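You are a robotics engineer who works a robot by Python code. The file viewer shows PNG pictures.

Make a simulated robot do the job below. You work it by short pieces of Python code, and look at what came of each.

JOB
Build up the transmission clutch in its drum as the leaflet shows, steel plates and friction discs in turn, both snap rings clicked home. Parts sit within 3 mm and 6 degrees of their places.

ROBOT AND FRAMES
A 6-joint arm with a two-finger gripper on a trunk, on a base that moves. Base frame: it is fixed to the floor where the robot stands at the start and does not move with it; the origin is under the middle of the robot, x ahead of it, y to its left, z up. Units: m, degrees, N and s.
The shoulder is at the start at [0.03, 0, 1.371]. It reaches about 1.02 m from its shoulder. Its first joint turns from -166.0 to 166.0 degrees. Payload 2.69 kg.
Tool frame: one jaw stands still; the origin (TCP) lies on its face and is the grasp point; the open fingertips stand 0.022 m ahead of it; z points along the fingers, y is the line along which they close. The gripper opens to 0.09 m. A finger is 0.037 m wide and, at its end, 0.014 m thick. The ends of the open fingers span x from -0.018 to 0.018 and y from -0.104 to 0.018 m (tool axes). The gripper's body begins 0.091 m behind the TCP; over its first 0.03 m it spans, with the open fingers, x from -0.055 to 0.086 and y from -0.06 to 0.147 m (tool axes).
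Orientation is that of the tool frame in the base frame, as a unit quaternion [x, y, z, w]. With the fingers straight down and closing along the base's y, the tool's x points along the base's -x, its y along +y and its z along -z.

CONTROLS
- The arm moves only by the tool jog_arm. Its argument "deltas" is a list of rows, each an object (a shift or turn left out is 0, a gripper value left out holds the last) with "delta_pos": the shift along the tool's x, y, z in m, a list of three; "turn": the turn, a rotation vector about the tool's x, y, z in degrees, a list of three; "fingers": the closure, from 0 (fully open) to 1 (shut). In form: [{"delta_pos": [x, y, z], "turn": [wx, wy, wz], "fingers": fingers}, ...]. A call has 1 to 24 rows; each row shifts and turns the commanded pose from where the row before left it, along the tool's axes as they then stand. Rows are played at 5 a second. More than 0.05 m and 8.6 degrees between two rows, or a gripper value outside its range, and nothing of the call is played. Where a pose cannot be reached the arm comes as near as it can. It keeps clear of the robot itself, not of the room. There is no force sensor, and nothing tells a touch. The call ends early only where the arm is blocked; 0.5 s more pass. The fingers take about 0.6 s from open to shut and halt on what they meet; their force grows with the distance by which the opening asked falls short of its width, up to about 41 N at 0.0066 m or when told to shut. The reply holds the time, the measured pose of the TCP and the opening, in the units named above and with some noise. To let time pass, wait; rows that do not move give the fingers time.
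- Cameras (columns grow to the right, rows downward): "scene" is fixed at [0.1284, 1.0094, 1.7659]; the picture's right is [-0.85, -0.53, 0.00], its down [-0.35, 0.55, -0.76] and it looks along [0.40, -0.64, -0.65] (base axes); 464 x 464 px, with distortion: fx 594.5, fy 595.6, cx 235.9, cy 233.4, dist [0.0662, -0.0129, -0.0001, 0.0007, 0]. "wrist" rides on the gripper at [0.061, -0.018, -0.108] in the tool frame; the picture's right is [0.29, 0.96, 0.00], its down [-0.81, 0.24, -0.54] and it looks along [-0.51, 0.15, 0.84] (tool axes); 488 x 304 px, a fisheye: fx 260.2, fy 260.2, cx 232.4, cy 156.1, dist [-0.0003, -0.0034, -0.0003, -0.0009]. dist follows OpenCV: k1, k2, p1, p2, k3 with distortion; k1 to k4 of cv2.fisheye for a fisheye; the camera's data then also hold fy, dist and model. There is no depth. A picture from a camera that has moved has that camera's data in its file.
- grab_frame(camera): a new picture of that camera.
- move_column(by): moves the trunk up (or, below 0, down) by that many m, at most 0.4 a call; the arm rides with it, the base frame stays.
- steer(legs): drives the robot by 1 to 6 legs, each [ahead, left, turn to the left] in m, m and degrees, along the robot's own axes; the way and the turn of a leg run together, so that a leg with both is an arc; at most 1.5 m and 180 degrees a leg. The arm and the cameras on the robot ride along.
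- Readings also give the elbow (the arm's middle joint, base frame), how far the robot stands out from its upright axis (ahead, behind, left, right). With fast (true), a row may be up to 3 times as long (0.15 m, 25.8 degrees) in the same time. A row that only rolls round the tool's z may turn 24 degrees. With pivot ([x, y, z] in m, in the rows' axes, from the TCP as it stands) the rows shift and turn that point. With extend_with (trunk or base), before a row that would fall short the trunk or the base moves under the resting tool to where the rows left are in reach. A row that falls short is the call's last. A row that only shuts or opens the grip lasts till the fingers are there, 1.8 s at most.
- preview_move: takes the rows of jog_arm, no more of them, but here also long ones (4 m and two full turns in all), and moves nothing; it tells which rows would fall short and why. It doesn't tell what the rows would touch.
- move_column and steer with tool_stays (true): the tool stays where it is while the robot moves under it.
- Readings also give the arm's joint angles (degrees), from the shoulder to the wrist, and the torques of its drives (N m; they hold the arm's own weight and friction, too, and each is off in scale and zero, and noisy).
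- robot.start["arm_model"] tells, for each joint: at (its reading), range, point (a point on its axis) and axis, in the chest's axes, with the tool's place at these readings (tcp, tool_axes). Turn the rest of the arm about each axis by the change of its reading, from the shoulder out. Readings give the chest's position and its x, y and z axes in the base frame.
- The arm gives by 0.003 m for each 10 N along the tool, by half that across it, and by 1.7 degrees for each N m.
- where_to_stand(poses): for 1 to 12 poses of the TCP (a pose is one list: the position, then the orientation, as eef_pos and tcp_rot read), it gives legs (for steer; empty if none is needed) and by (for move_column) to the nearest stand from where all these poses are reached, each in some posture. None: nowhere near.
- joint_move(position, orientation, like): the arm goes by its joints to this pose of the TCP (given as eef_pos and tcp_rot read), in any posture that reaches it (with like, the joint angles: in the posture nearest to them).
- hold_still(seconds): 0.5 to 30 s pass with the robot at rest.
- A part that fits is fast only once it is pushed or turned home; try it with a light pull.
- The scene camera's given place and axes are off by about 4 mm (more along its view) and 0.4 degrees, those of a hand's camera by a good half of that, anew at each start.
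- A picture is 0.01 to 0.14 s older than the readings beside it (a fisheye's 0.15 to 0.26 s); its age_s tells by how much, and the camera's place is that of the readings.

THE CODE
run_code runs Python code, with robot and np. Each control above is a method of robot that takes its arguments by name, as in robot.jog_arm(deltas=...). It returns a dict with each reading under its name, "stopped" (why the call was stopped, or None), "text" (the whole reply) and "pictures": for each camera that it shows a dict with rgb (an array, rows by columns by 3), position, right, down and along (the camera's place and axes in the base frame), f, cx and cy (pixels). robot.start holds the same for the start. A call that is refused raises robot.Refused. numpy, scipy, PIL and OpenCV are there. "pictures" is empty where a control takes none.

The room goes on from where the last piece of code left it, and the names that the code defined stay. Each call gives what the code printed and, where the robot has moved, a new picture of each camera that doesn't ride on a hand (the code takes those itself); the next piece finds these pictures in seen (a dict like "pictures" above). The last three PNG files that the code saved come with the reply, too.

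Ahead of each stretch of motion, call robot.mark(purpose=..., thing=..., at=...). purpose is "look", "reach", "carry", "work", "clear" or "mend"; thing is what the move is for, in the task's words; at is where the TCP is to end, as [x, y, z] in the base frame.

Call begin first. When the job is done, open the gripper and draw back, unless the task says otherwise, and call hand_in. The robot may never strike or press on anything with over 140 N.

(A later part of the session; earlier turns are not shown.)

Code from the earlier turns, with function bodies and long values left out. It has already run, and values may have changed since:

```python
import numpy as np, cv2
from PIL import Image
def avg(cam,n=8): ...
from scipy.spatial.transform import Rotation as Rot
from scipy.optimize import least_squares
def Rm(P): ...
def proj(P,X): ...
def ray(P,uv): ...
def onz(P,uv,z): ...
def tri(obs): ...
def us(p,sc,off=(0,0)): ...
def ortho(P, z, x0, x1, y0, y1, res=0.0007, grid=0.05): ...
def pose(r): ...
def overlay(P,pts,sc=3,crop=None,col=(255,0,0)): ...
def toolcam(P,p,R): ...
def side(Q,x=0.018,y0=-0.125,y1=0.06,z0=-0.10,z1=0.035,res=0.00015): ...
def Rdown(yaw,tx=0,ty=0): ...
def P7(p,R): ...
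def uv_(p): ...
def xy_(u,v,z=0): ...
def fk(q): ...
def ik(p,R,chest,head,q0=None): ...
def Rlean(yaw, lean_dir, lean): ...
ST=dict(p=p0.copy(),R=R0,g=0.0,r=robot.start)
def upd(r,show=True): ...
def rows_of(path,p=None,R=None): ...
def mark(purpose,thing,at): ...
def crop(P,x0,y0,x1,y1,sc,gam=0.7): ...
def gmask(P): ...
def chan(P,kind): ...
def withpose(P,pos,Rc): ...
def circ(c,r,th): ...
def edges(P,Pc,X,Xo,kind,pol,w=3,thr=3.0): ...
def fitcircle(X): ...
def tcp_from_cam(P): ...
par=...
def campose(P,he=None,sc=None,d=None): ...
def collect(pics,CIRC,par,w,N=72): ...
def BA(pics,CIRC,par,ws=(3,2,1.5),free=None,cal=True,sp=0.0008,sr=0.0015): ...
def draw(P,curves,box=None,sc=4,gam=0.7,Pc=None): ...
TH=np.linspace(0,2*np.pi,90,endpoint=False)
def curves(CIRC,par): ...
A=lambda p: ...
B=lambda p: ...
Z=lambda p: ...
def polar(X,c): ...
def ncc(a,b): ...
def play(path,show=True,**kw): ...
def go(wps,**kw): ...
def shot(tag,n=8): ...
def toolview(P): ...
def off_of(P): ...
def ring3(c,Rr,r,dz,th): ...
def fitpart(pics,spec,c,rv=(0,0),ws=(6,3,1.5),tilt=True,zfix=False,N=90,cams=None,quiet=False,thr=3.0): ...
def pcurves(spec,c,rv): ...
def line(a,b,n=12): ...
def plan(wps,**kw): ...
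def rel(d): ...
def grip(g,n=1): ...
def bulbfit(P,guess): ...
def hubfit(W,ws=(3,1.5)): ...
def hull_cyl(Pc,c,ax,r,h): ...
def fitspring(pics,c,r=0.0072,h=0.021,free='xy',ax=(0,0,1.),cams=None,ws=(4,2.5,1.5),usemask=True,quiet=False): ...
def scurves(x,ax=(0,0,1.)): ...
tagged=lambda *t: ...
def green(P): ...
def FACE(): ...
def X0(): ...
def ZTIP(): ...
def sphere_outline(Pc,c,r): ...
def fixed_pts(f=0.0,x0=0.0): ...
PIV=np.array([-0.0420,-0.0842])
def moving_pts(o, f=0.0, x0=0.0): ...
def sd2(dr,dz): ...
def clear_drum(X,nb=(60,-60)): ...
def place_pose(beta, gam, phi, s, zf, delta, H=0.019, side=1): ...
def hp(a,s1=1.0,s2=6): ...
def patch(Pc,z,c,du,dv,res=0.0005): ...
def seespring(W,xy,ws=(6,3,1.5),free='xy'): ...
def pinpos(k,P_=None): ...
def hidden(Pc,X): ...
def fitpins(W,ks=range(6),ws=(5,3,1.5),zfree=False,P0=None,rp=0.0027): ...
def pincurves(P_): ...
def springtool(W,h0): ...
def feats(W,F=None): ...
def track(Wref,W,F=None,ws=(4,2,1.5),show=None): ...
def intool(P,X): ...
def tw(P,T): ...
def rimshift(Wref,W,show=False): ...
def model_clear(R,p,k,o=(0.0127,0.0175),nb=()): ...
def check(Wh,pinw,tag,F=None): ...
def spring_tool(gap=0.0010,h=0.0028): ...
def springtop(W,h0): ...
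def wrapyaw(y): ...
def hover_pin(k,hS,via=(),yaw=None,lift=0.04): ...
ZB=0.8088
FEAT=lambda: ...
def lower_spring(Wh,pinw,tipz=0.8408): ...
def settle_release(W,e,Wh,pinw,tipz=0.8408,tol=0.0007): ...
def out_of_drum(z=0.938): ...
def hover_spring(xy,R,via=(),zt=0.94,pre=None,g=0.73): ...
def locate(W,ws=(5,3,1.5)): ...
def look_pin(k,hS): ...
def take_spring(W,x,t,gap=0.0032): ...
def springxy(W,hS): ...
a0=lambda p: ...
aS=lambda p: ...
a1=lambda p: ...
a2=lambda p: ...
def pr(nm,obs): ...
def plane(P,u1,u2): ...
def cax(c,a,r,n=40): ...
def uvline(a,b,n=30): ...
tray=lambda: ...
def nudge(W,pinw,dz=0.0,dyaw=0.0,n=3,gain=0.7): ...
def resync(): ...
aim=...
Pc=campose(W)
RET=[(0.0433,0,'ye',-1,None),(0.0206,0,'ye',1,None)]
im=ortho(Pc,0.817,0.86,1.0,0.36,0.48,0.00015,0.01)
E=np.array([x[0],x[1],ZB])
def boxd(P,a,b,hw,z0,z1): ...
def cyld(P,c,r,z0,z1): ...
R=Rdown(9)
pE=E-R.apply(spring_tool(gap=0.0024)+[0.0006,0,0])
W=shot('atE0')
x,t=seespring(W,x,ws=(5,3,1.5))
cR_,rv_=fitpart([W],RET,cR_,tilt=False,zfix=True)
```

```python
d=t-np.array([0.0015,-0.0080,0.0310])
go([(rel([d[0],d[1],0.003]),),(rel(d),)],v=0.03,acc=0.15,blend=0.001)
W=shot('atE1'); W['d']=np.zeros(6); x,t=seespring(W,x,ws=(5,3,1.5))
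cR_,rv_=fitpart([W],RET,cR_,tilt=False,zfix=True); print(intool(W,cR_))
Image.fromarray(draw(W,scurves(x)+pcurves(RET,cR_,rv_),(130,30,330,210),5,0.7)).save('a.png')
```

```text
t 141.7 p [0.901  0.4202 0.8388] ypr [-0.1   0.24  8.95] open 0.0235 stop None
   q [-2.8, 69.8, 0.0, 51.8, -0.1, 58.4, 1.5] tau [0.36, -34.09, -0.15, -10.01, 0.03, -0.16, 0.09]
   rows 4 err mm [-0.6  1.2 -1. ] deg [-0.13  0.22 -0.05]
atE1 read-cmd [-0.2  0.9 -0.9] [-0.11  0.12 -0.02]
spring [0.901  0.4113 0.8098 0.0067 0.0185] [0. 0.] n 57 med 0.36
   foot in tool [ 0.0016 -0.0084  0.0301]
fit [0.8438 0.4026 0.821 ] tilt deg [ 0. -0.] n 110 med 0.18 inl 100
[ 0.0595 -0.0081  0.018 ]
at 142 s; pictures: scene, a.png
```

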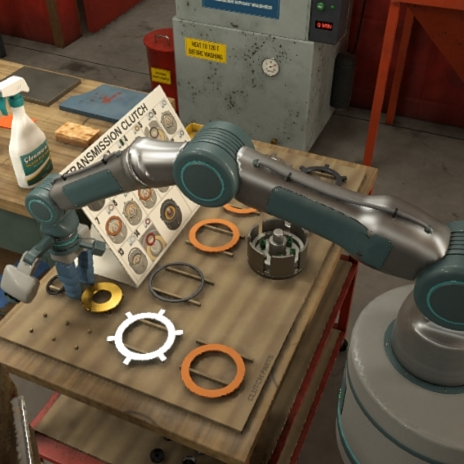

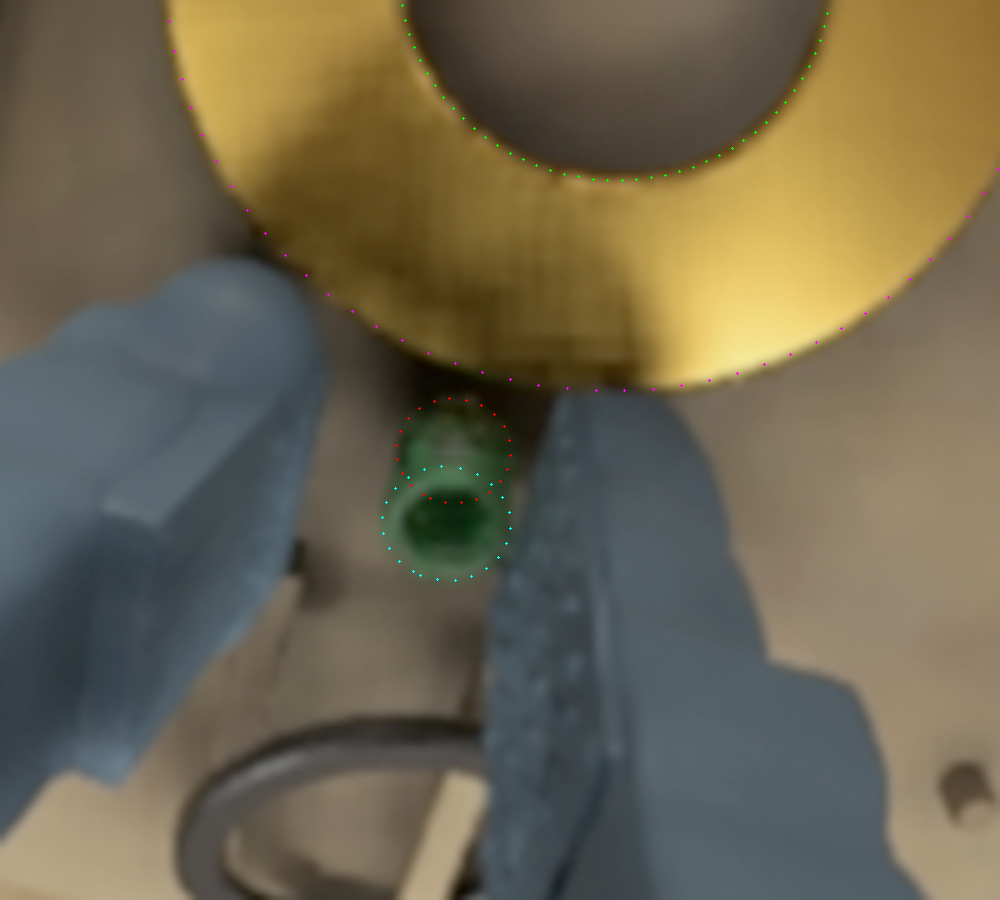

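```python
d=t-spring_tool(gap=0.0004); p1=rel([0,d[1],0]); R=ST['cR']
play([(p1,R,ST['g'])]*2+[(p1,R,0.895)]*4)
W=shot('gripS'); x,t=seespring(W,x,ws=(3,1.5),free='xyab')
Image.fromarray(draw(W,scurves(x),(150,70,280,190),7)).save('a.png')
```

```text
t 143.5 p [0.9011 0.418  0.839 ] ypr [-0.09  0.35  9.06] open 0.0132 stop None
   q [-2.6, 69.8, 0.0, 51.7, -0.1, 58.6, 1.3] tau [0.8, -33.58, -0.72, -9.62, 0.17, -0.07, 0.08]
   rows 6 err mm [-0.8  1.  -0.8] deg [-0.14  0.33  0.06]
gripS read-cmd [-1.1  0.8 -0.1] [-0.13  0.34  0.08]
spring [0.9022 0.4123 0.8098 0.0067 0.0185] [ 3.4 -6.4] n 51 med 0.43
   foot in tool [-0.0007 -0.0057  0.0309]
at 144 s; pictures: scene, a.png
```

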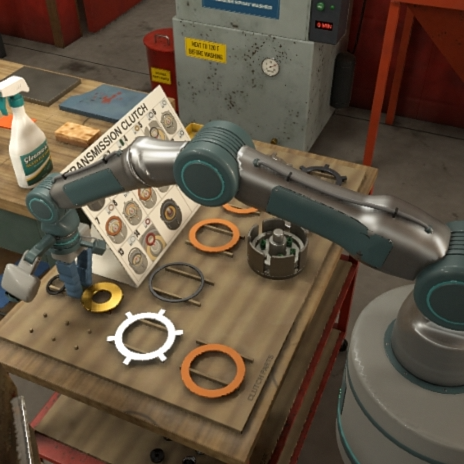

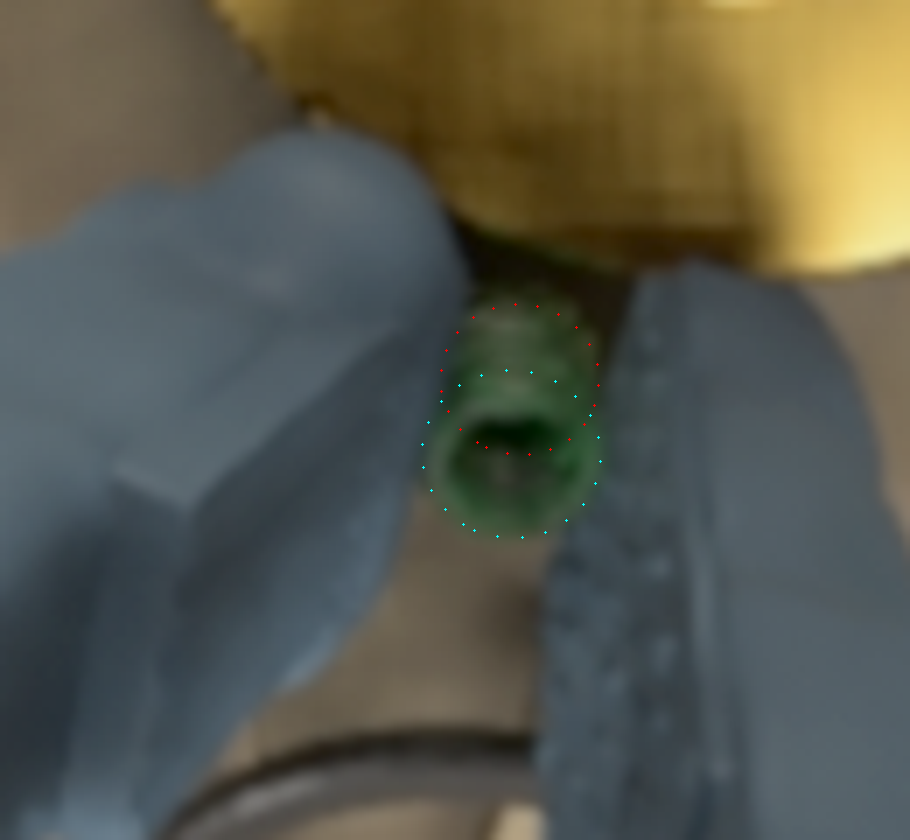

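```python
hS=np.array([0.0013,-0.0068,0.0309])
Wh,pinw,a=hover_pin(1,hS,via=[(xy_(0.83,0.285,0.930),)])
s2=springxy(Wh,hS); print('s2',s2,'aim',aim)
```

```text
t 149.5 p [0.6026 0.1173 0.9125] ypr [  -0.09   -0.35 -115.32] open 0.0132 stop None
   q [29.2, 31.8, 0.0, 120.1, -0.5, 27.9, 94.2] tau [0.58, -21.56, -0.18, -6.34, 0.18, -0.04, -0.02]
   rows 24 err mm [-1.9  0.5  1.6] deg [-0.28  0.23 -0.02]
hovPin read-cmd [-1.4 -0.3  1.5] [-0.22  0.17 -0.  ]
locate d [-0.  -0.2  0.1] n [33, 66, 51] med 0.4
pins [0.585  0.087  7.7002 0.8354] rp 0.0025 used [1] n 24 med 0.11
fit [0.5978 0.1197 0.9006] tilt deg [0. 0.] n 52 med 0.27 inl 46
pin [0.5987 0.1203 0.8354] vs [0.5989 0.1209 0.8354] in tool [ 0.0021 -0.0055  0.0771] spring [ 0.0009 -0.0069  0.0309]
spring [0.5976 0.1201 0.8826 0.0067 0.0185] [0. 0.] n 56 med 0.44
s2 [ 0.0012 -0.0065  0.0309] aim [ 0.0004 -0.0068  0.0317]
at 150 s; pictures: scene, b.png
```

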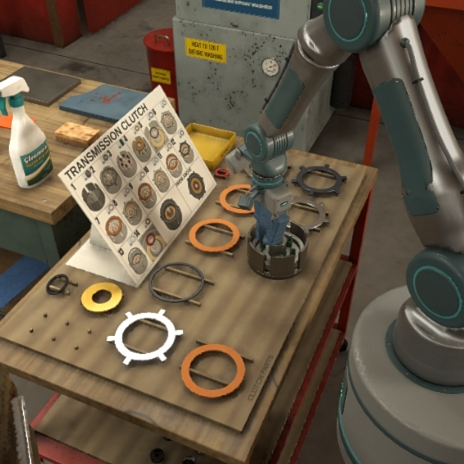

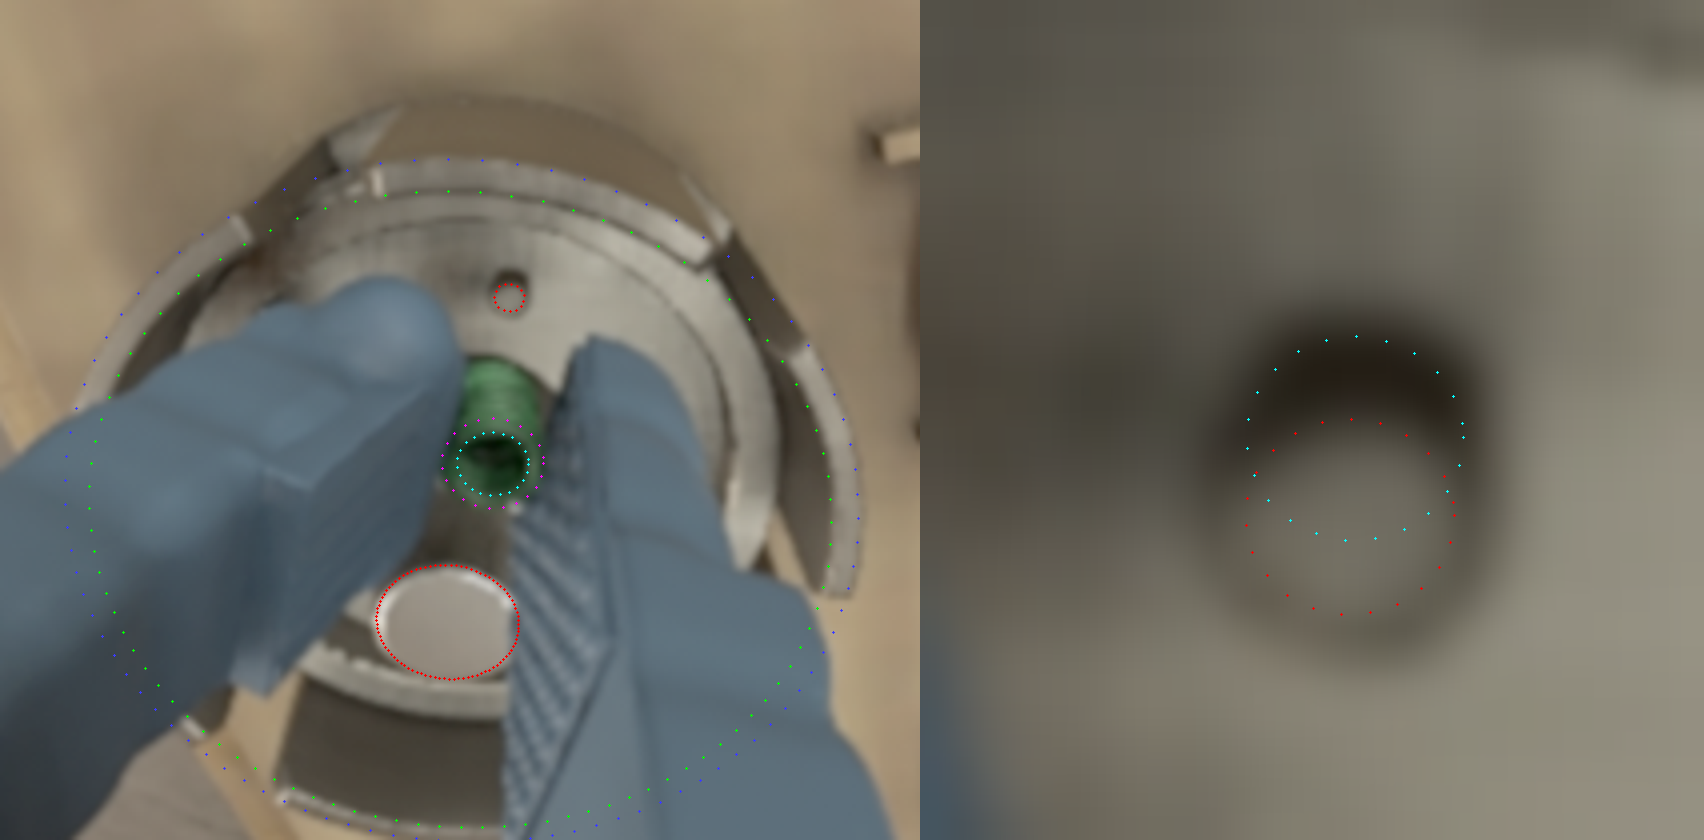

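```python
aim=np.array([(a[0]+s2[0])/2,-0.0068,0.0309]); print(aim)
W,e=lower_spring(Wh,pinw,0.8445)
W=settle_release(W,e,Wh,pinw,tipz=0.8422,tol=0.0007)
```

```text
[ 0.001  -0.0068  0.0309]
t 151.4 p [0.6053 0.1175 0.8711] ypr [  -0.03   -0.25 -115.32] open 0.0132 stop None
   q [29.1, 37.3, 0.0, 119.5, -0.6, 23.1, 94.4] tau [0.61, -21.93, -0.08, -6.03, 0.13, -0.05, -0.01]
   rows 7 err mm [-0.6  0.5  0.7] deg [-0.22  0.13 -0.02]
atPin read-cmd [-0.1  0.3 -0.2] [-0.24  0.08  0.01]
track d [ 0.3 -0.7  1.4] [-0.02 -0.    0.  ] sd [0.1 0.1 0.1] n [95, 14, 43, 80, 30] med 0.25
pin-foot [-1.7  -0.07 -5.33] tool [-0.77 -1.51  5.34] tip z 0.8442
t 152.2 p [0.6051 0.1187 0.8697] ypr [  -0.12   -0.19 -115.32] open 0.0132 stop None
   q [29.2, 37.3, 0.0, 119.7, -0.5, 22.9, 94.2] tau [2.12, -21.99, 0.16, -4.49, -0.01, 0.0, 0.0]
   rows 4 err mm [0.3 1.7 0.7] deg [-0.12  0.19 -0.02]
atPin read-cmd [0.2 0.4 0.9] [-0.2   0.15  0.05]
track d [-0.1 -0.6  0.6] [-0.02 -0.01  0.  ] sd [0.1 0.1 0.1] n [95, 12, 45, 85, 5, 30] med 0.26
pin-foot [-0.33 -0.21 -4.21] tool [-0.31 -0.2   4.21] tip z 0.843
t 153.0 p [0.6052 0.1185 0.8699] ypr [  -0.06   -0.1  -115.32] open 0.0157 stop None
   q [29.2, 37.3, 0.0, 119.7, -0.2, 22.9, 93.9] tau [1.83, -20.59, -0.09, -4.82, -0.26, 0.12, 0.13]
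   rows 3 err mm [0.4 1.5 0.9] deg [-0.06  0.1  -0.02]
rel read-cmd [0.3 0.1 1.1] [-0.12  0.07  0.06]
track d [-0.1 -0.6  0.2] [-0.02 -0.02  0.  ] sd [0.1 0.1 0.1] n [90, 14, 44, 83, 31] med 0.26
at 153 s; pictures: scene, a.png
```

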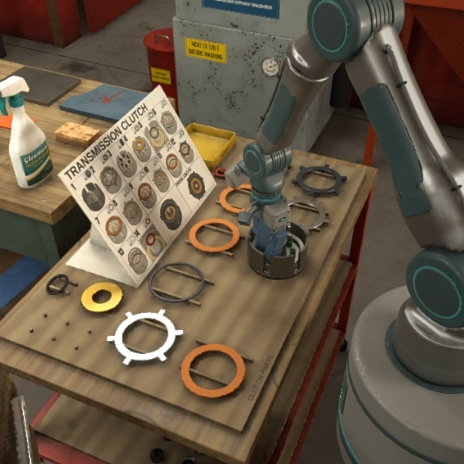

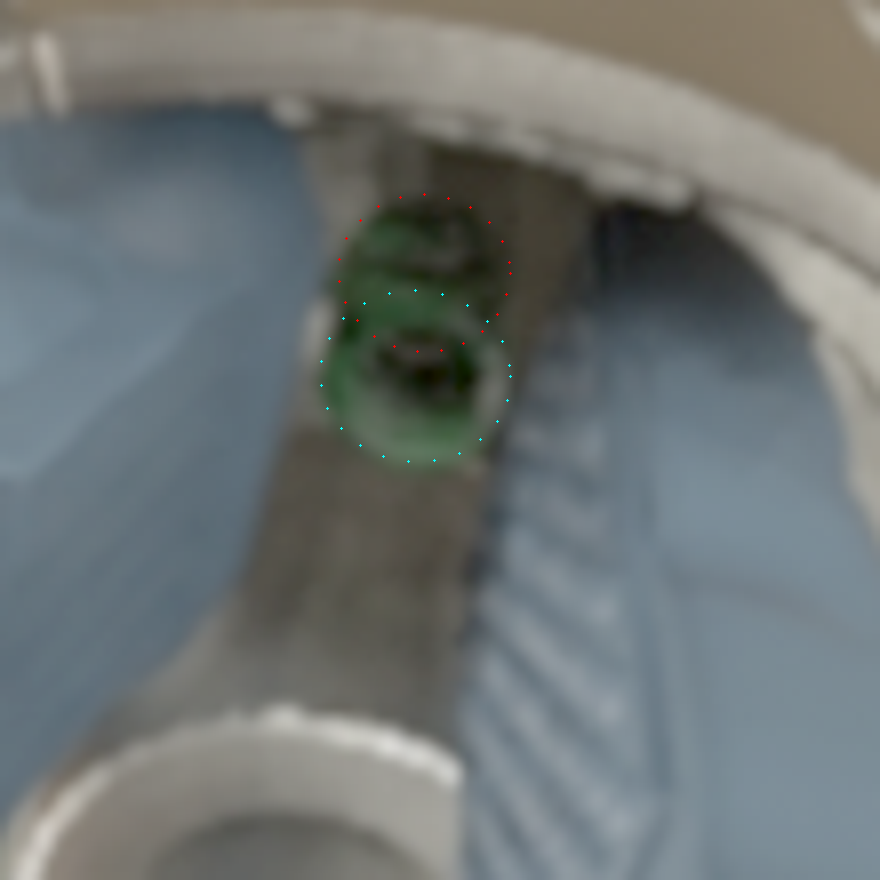

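```python
print('PIV',PIV,FACE(),X0(),ZTIP())
for o in (0.0,0.013,0.03,0.05,0.057,0.071,0.08,0.083,0.086,0.09): print(o,moving_pts(o,FACE())[1].round(4))
from scipy.optimize import brentq
def outgrip(ro,th,zc=0.020,dzb=0.0):
    """outside grip on a ring of radius ro, thickness th; ring's top edge touches the fixed face at tool z=zc; bulb centre dzb over the ring's middle"""
    def f(v):
        a,o=v; h=np.array([-np.cos(a),-np.sin(a)]); up=np.array([np.sin(a),-np.cos(a)])
        b=moving_pts(o,FACE())[1]-np.array([FACE(),zc]); return [b@h-(2*ro+0.009),b@up-(-th/2+dzb)]
    s=least_squares(f,[0.2,2*ro]).x; a,o=s; h=np.array([-np.cos(a),-np.sin(a)]); c=np.array([FACE(),zc])+ro*h
    return -np.degrees(a),o,np.array([0.001,c[0],c[1]])
for zc in (0.018,0.020,0.022):
  for dzb in (0,0.002):
    tx,o,c=outgrip(0.0433,0.004,zc,dzb); R=Rdown(-82,tx); p=-R.apply(c); out=[]
    for oo in (o,o+0.002,0.09):
        F=p+R.apply(fixed_pts(FACE(),0.001)); M=p+R.apply(moving_pts(oo,FACE(),0.001)[0])
        rF=np.hypot(*F[:,:2].T); rM=np.hypot(*M[:,:2].T)
        out.append([rF[F[:,2]<0.026].max(),rM[M[:,2]<0.026].max(),rM[M[:,2]<0.002].min(),F[:,2].min(),M[:,2].min()])
    print(zc,dzb,'tx',round(tx,1),'o',round(o,4),c.round(4),(np.array(out)*1000).round(1).tolist())
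```

```text
PIV [-0.042  -0.0842] 0.0006599191271778708 0.0027340544836892064 0.027462245190073176
0.0 [-0.0085  0.0045]
0.013 [-0.0215  0.0083]
0.03 [-0.0385  0.0103]
0.05 [-0.0585  0.0088]
0.057 [-0.0655  0.0072]
0.071 [-0.0795  0.0023]
0.08 [-0.0885 -0.0022]
0.083 [-0.0915 -0.004 ]
0.086 [-0.0945 -0.006 ]
0.09 [-0.0985 -0.0089]
0.018 0 tx -14.8 o 0.0837 [ 0.001  -0.0412  0.0069] [[58.6, 63.7, 41.3, -8.6, -11.0], [58.6, 65.6, 43.5, -8.6, -10.2], [58.6, 69.7, 50.5, -8.6, -8.3]]
0.018 0.002 tx -13.6 o 0.0837 [ 0.001  -0.0414  0.0078] [[58.8, 63.5, 43.3, -8.8, -9.0], [58.8, 65.3, 45.6, -8.8, -8.2], [58.8, 69.5, 50.9, -8.8, -6.1]]
0.02 0 tx -15.9 o 0.0833 [ 0.001  -0.041   0.0082] [[58.0, 63.9, 41.4, -6.6, -11.0], [58.0, 65.9, 43.6, -6.6, -10.3], [58.0, 70.4, 51.0, -6.6, -8.3]]
0.02 0.002 tx -14.7 o 0.0833 [ 0.001  -0.0412  0.009 ] [[58.2, 63.7, 43.4, -6.7, -9.0], [58.2, 65.6, 45.6, -6.7, -8.2], [58.2, 70.1, 51.4, -6.7, -6.1]]
0.022 0 tx -16.9 o 0.0828 [ 0.001  -0.0408  0.0094] [[57.4, 64.2, 41.4, -4.6, -11.0], [57.4, 66.1, 43.6, -4.6, -10.4], [57.4, 71.2, 51.6, -4.6, -8.3]]
0.022 0.002 tx -15.7 o 0.0828 [ 0.001  -0.041   0.0103] [[57.5, 64.0, 43.4, -4.7, -9.0], [57.5, 65.9, 45.6, -4.7, -8.3], [57.5, 70.9, 51.9, -4.7, -6.1]]
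at 153 s; pictures: none, as the robot has not moved
```

```python
wp=out_of_drum(0.952); mark('clear','spring',wp[-1][0])
go(wp,v=0.12,acc=0.3,blend=0.003)
W=shot('six'); locate(W)
cs=[]
for k in range(6): cs+=[circ(np.r_[pinpos(k)[:2],0.8487],0.0067,TH[::5])]
Image.fromarray(draw(W,cs,(110,10,330,210),5,0.7)).save('a.png')
Sn=avg('scene',10); u=proj(campose(Sn),[par['dx'],par['dy'],0.86])[0].astype(int)
Image.fromarray(draw(Sn,[],(u[0]-40,u[1]-40,u[0]+40,u[1]+40),10,0.7)).save('b.png')
```

```text
t 154.4 p [0.6048 0.1191 0.9409] ypr [  -0.12   -0.19 -115.32] open 0.0157 stop None
   q [28.9, 28.4, 0.0, 119.9, -0.3, 31.6, 94.3] tau [0.61, -19.07, 0.22, -7.19, 0.16, 0.02, -0.02]
   rows 5 err mm [-0.4  0.6  0.9] deg [-0.12  0.19 -0.02]
six read-cmd [-0.6  0.5  0.7] [-0.16  0.13  0.04]
locate d [-1.   1.  -0.5] n [29, 63, 42] med 0.3
at 154 s; pictures: scene, a.png, b.png
```

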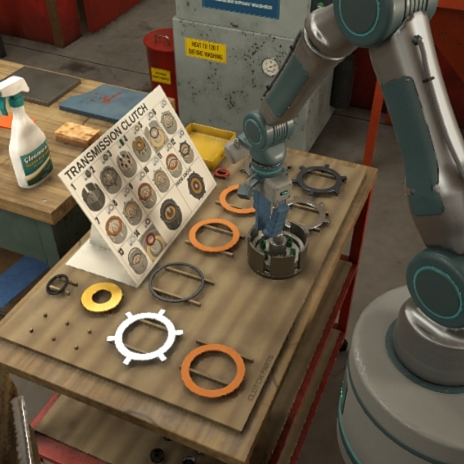

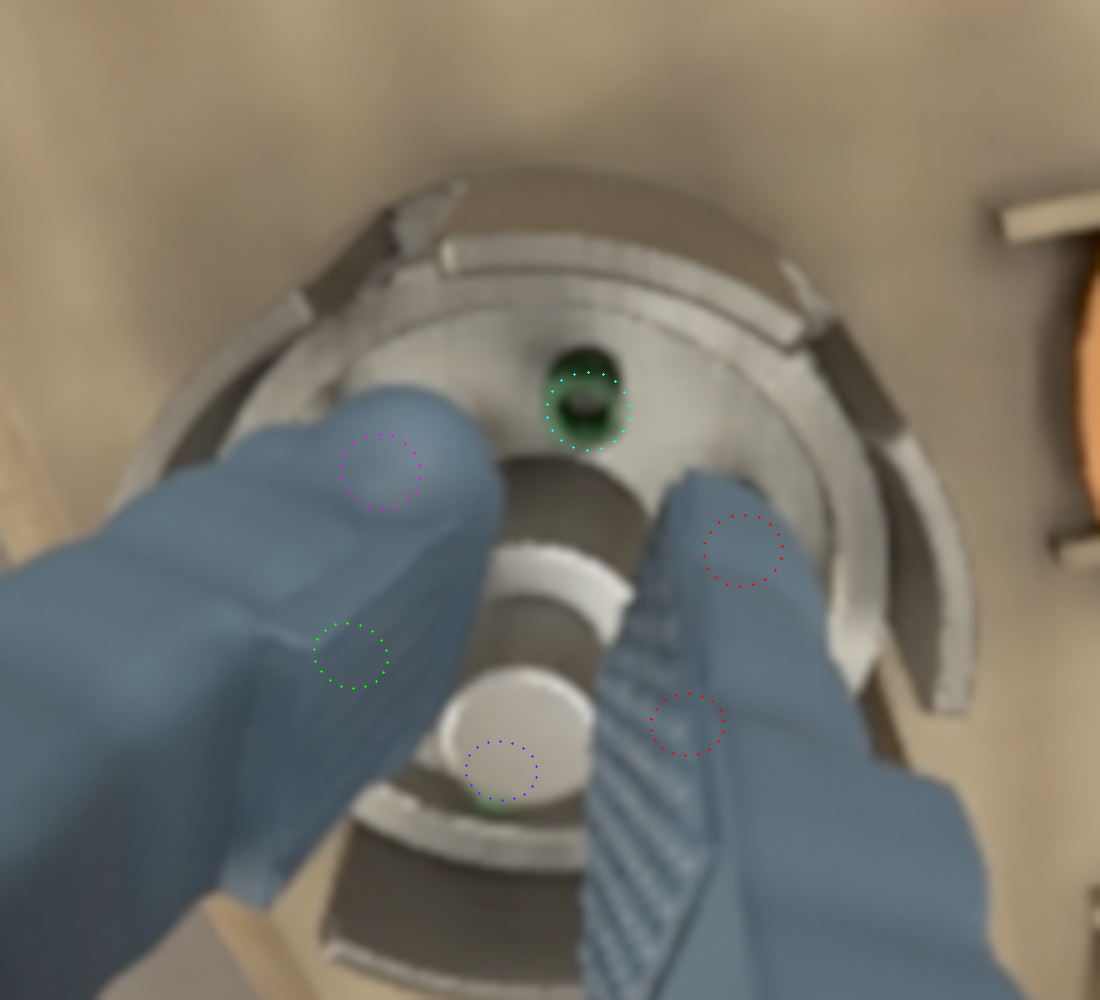

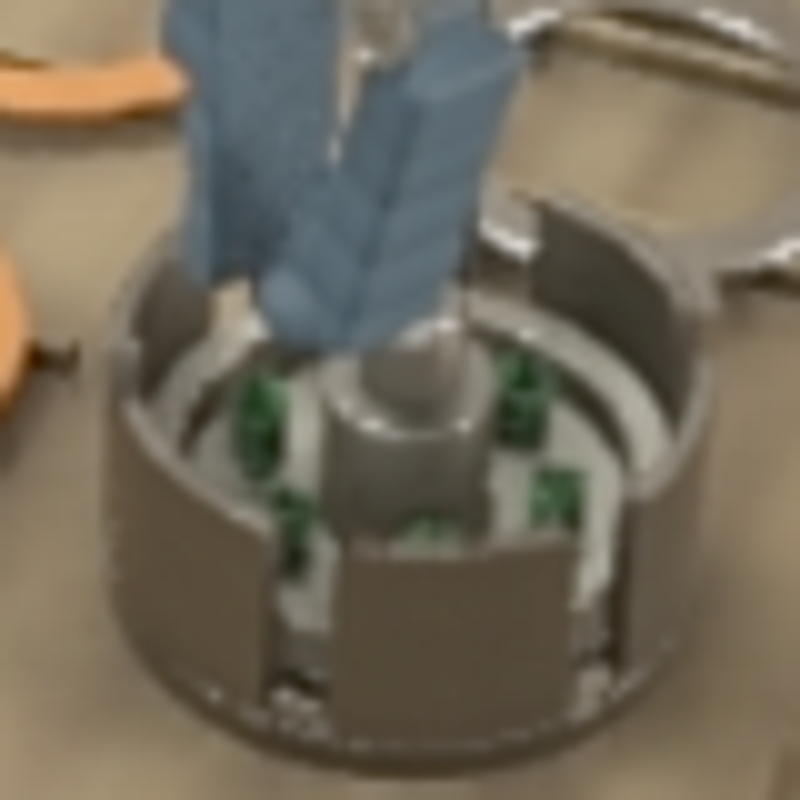

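```python
txR,oR,cT=outgrip(0.0433,0.004,0.019,0.001); print(txR,oR,cT)
RR=Rdown(-80.5,txR); cRet=np.array([0.8438,0.4026,0.821]); hdir=Rot.from_euler('z',-80.5,degrees=True).apply([0,1,0])
pR=cRet-RR.apply(cT)
mark('reach','spring retainer',pR)
go([(xy_(0.68,0.20,0.945),None,0.0),(xy_(0.76,0.285,0.935),RR),(pR+0.003*hdir+[0,0.004,0.075],),(pR+0.003*hdir+[0,0,0.04],)],v=0.2,acc=0.4,blend=0.03,w=40)
W=shot('hovR'); W['d']=np.zeros(6)
c,rv=fitpart([W],RET,cRet,tilt=False,zfix=True,ws=(8,4,2,1.5)); print(intool(W,c))
M,b=moving_pts(0.09,FACE(),0.001); Fp=fixed_pts(FACE(),0.001)
Image.fromarray(draw(W,pcurves(RET,c,rv)+[tw(W,M[:330])],None,3)).save('a.png')
Sn=avg('scene',12); u=proj(campose(Sn),tw(W,[0,-0.04,0]))[0].astype(int)
Image.fromarray(np.hstack([draw(Sn,cs_,(u[0]-42,u[1]-42,u[0]+42,u[1]+42),10,0.7) for cs_ in ([],[tw(W,M[::2]),tw(W,Fp[::3])])])).save('b.png')
```

```text
-14.741295094651637 0.0835077436645222 [ 0.001  -0.0412  0.008 ]
t 158.3 p [0.8837 0.4078 0.8805] ypr [ 14.69   0.05 -80.26] open 0.0901 stop None
   q [-2.1, 55.0, 0.0, 78.1, 0.1, 32.0, 89.9] tau [0.39, -31.24, -0.29, -9.46, 0.07, -0.57, -0.02]
   rows 18 err mm [-0.5 -0.6  1.3] deg [0.04 0.06 0.24]
hovR read-cmd [-0.3 -0.2  0.5] [0.04 0.04 0.25]
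fit [0.8443 0.4027 0.821 ] tilt deg [0. 0.] n 172 med 0.52 inl 102
[ 0.0013 -0.0536  0.0467]
at 158 s; pictures: scene, a.png, b.png
```

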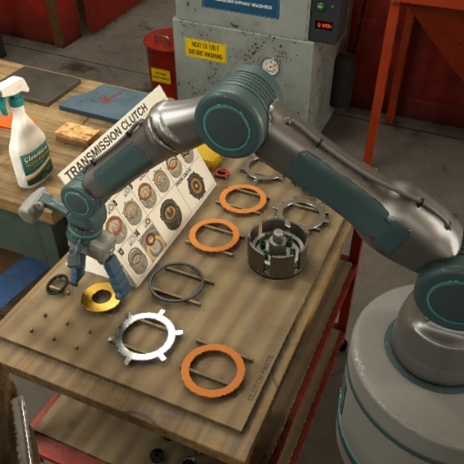

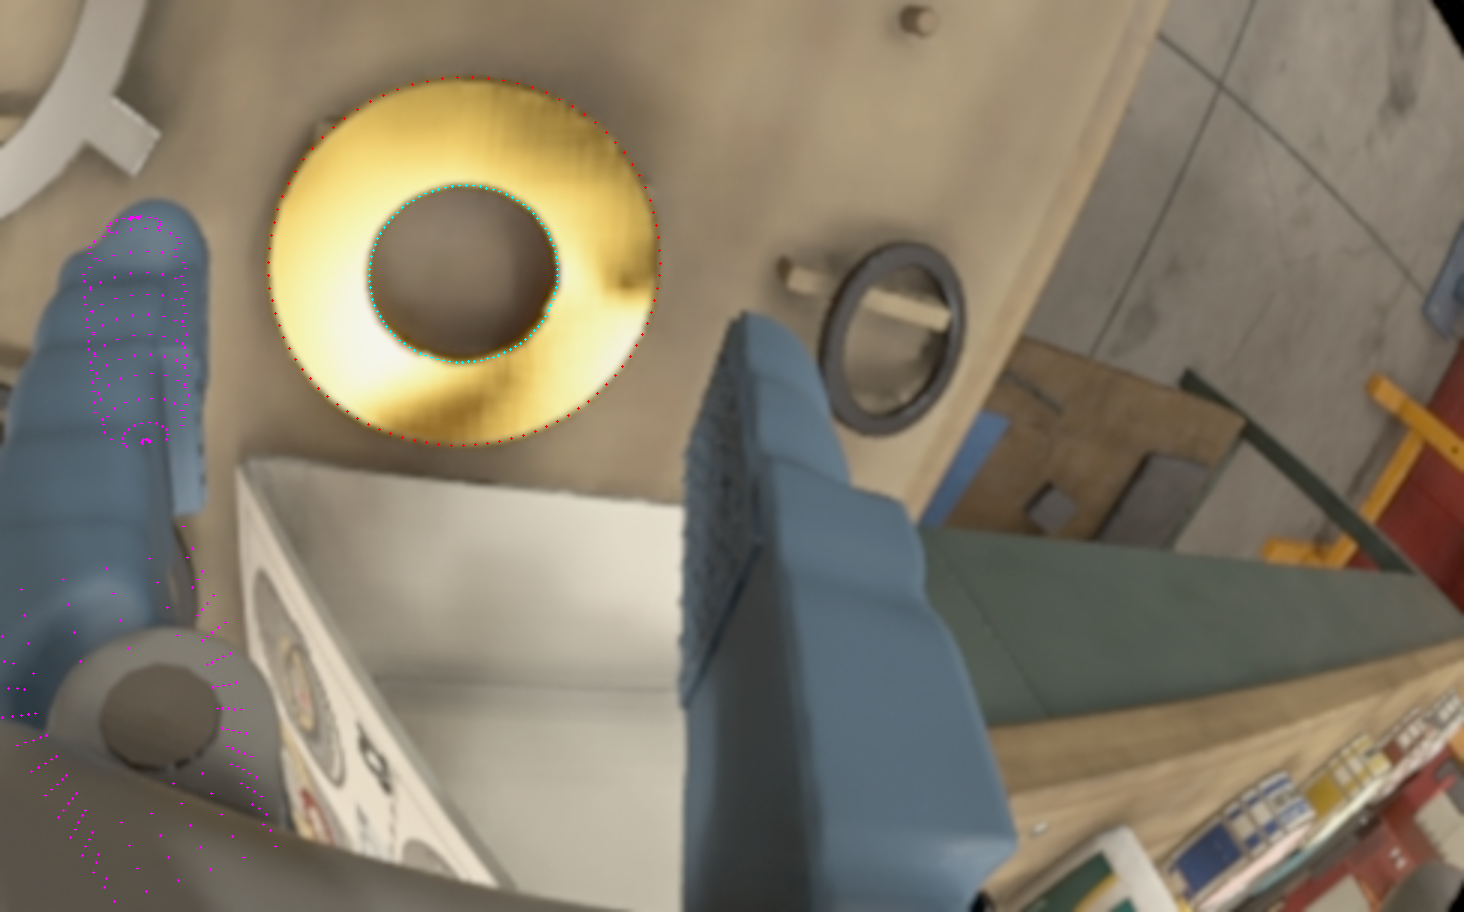

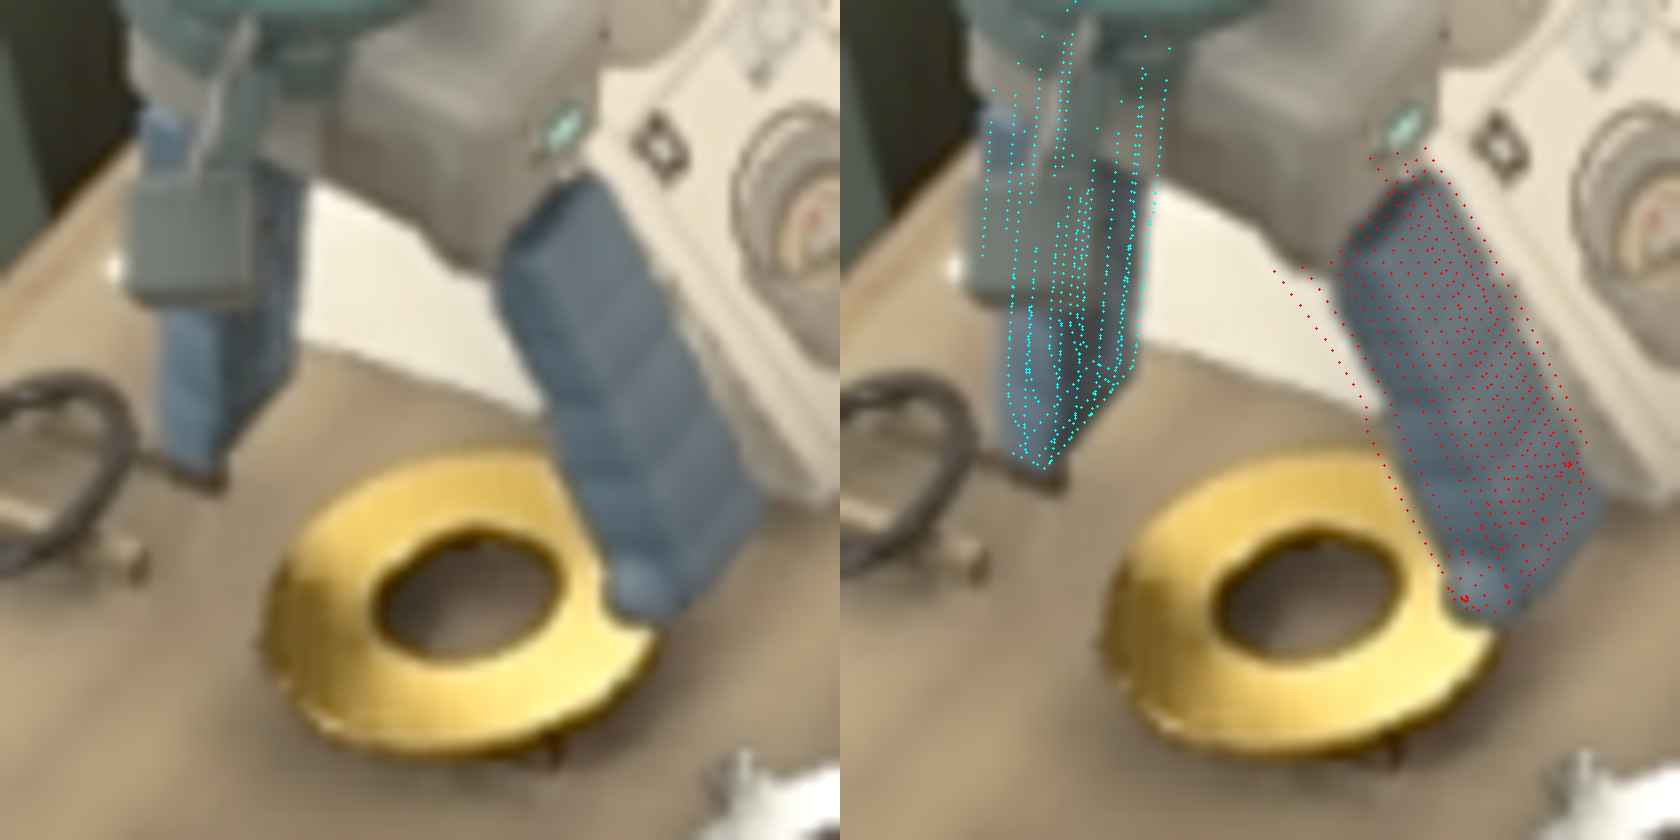

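```python
Image.fromarray(np.hstack([crop(W,10,50,90,130,10,0.7),crop(Sn,u[0]+8,u[1]-4,u[0]+40,u[1]+28,25,0.7)])).save('a.png')
Xb,er=tri([(campose(W),np.array([158/3-.33,250/3-.33])),(campose(Sn),np.array([u[0]-42+64.4-.45,u[1]-42+59.0-.45]))]); print(intool(W,Xb),er,'dist',np.linalg.norm(Xb-campose(W)['position']))
c2,rv2=fitpart([W,Sn],RET,cRet,tilt=False,zfix=False,ws=(4,2,1.5))
c3,rv3=fitpart([W],RET,cRet,tilt=False,zfix=False,ws=(4,2,1.5))
c4,rv4=fitpart([Sn],RET,cRet,tilt=False,zfix=True,ws=(4,2,1.5))
```

```text
[ 0.0136 -0.0988 -0.0017] [array([-0.41,  0.87]), array([-0.15,  0.18])] dist 0.14282170636224734
fit [0.8443 0.4022 0.8197] tilt deg [-0.  0.] n 332 med 0.32 inl 265
fit [0.8443 0.4022 0.8196] tilt deg [-0.  0.] n 173 med 0.35 inl 122
fit [0.8433 0.4028 0.821 ] tilt deg [-0.  0.] n 159 med 0.29 inl 145
at 158 s; pictures: a.png
```

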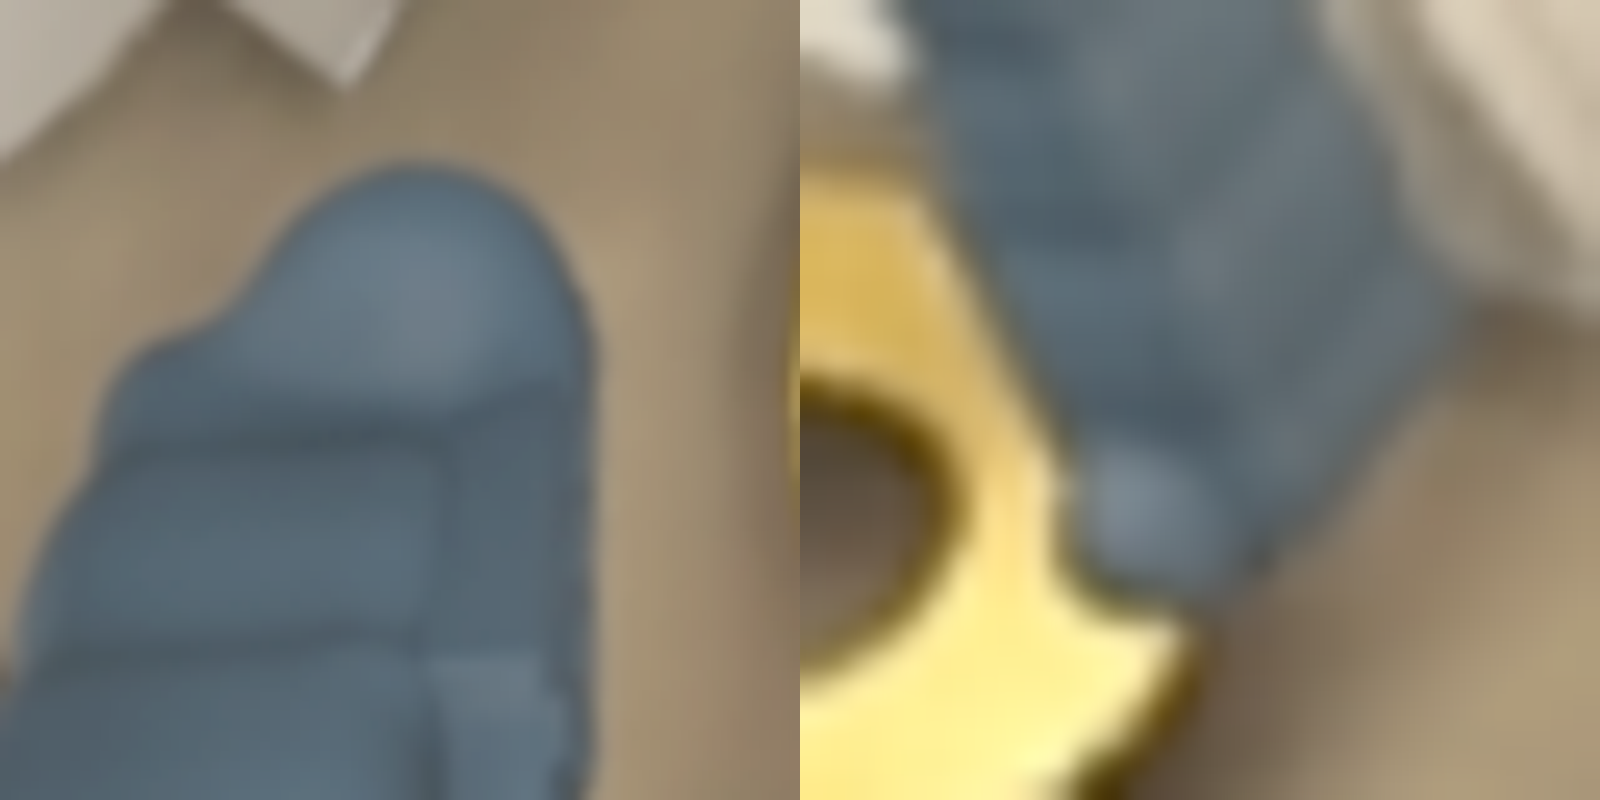

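```python
PIV=np.array([-0.0490,-0.0842])
for o in (0.013,0.03,0.05,0.057,0.071,0.083,0.09): print(o,moving_pts(o,FACE())[1].round(4))
txR,oR,cT=outgrip(0.0433,0.0035,0.020,0.001); print(txR,oR,cT)
RR=Rdown(-80.5,txR); cRet=np.array([0.8443,0.4024,0.8200]); pR=cRet-RR.apply(cT)
for oo in (oR,0.09):
    M=pR+RR.apply(moving_pts(oo,FACE(),0.001)[0]); F=pR+RR.apply(fixed_pts(FACE(),0.001)); print('low',M[:,2].min(),F[:,2].min(),'gap',cyld(M,cRet,0.0433,0.816,0.82).min(),cyld(F,cRet,0.0433,0.816,0.82).min())
pa=pR+0.003*hdir
go([(pa+[0,0,0.018],RR),(pa,)],v=0.05,acc=0.2,blend=0.003,w=20)
W=shot('atR'); W['d']=np.zeros(6)
c,rv=fitpart([W],RET,cRet,tilt=False,zfix=False,ws=(5,3,1.5)); print(intool(W,c))
Image.fromarray(draw(W,pcurves(RET,c,rv),(0,0,340,240),4)).save('a.png')
Sn=avg('scene',12); u=proj(campose(Sn),tw(W,[0,-0.04,0]))[0].astype(int)
Image.fromarray(draw(Sn,[],(u[0]-42,u[1]-42,u[0]+42,u[1]+42),10,0.7)).save('b.png')
```

```text
0.013 [-0.0215  0.0074]
0.03 [-0.0385  0.0108]
0.05 [-0.0585  0.0107]
0.057 [-0.0655  0.0097]
0.071 [-0.0795  0.006 ]
0.083 [-0.0915  0.0009]
0.09 [-0.0985 -0.003 ]
-12.37752997072944 0.08433867770299036 [ 0.001  -0.0416  0.0107]
low 0.8102812507145059 0.8130433577948464 gap 7.885740798600827e-05 0.0003571428571428653
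low 0.8123025277806055 0.8130433577948464 gap 0.004986051626127431 0.0003571428571428653
t 160.5 p [0.8847 0.4086 0.8388] ypr [ 12.55   0.07 -80.28] open 0.0901 stop None
   q [-2.1, 59.9, 0.0, 74.9, 0.0, 32.5, 90.0] tau [0.13, -31.9, 0.28, -9.09, 0.17, -0.57, -0.01]
   rows 6 err mm [-0.6  0.4 -0.6] deg [ 0.1  -0.16  0.22]
atR read-cmd [-0.9 -0.1 -0.7] [ 0.06 -0.19  0.3 ]
fit [0.844  0.402  0.8215] tilt deg [-0. -0.] n 168 med 0.23 inl 138
[ 0.0008 -0.0436  0.0079]
at 161 s; pictures: scene, a.png, b.png
```

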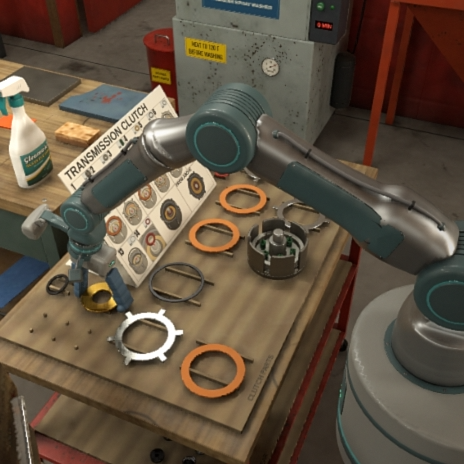

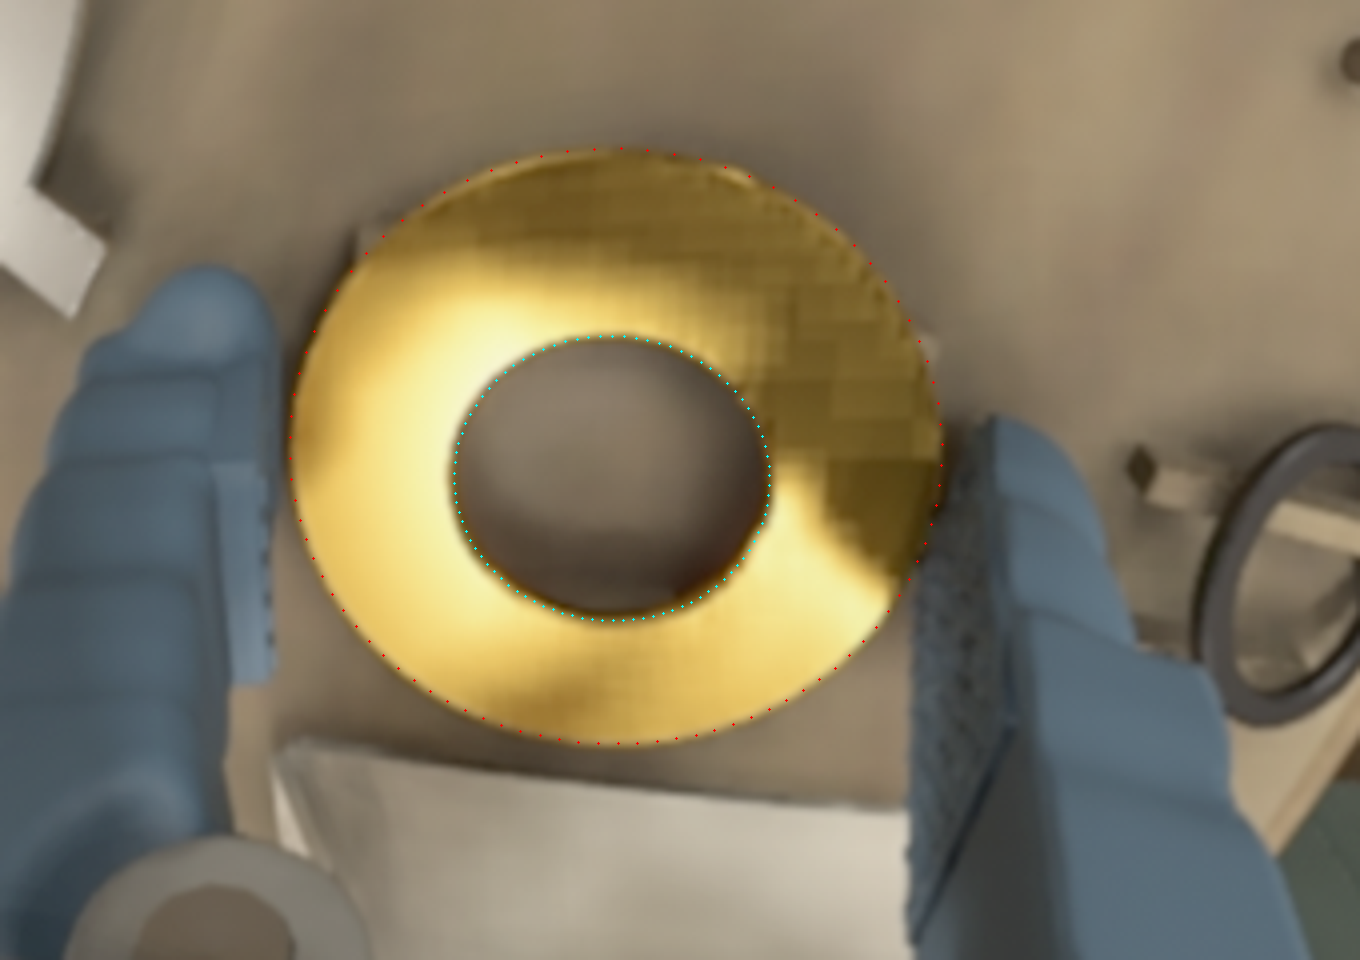

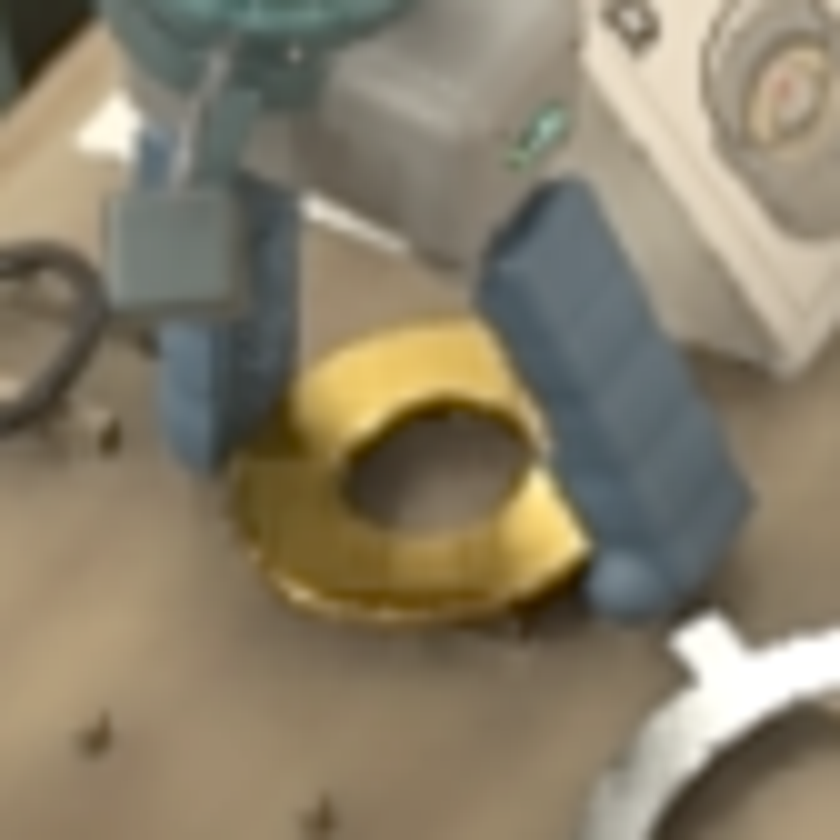

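```python
p1=ST['cp']-0.0015*hdir+[0,0,0.0004]; R=ST['cR']
play([(p1,R,0.0)]+[(p1,R,0.105)]*4)
W=shot('gripR'); W['d']=np.zeros(6)
c,rv=fitpart([W],RET,c,tilt=True,zfix=False,ws=(5,3,1.5)); print(intool(W,c))
Image.fromarray(draw(W,pcurves(RET,c,rv),(0,0,340,240),4)).save('a.png')
```

```text
t 162.0 p [0.8837 0.4082 0.8398] ypr [ 12.39   0.09 -80.28] open 0.0852 stop None
   q [-2.1, 59.7, 0.0, 75.2, 0.0, 32.5, 90.0] tau [0.3, -32.28, 0.13, -9.7, 0.09, -0.54, 0.0]
   rows 5 err mm [-0.1  0.2  0. ] deg [0.09 0.   0.22]
gripR read-cmd [ 0.3 -0.5 -0.1] [ 0.06 -0.04  0.22]
fit [0.8454 0.4022 0.822 ] tilt deg [-0.67  0.1 ] n 170 med 0.22 inl 146
[ 0.0012 -0.0419  0.0089]
at 162 s; pictures: scene, a.png
```

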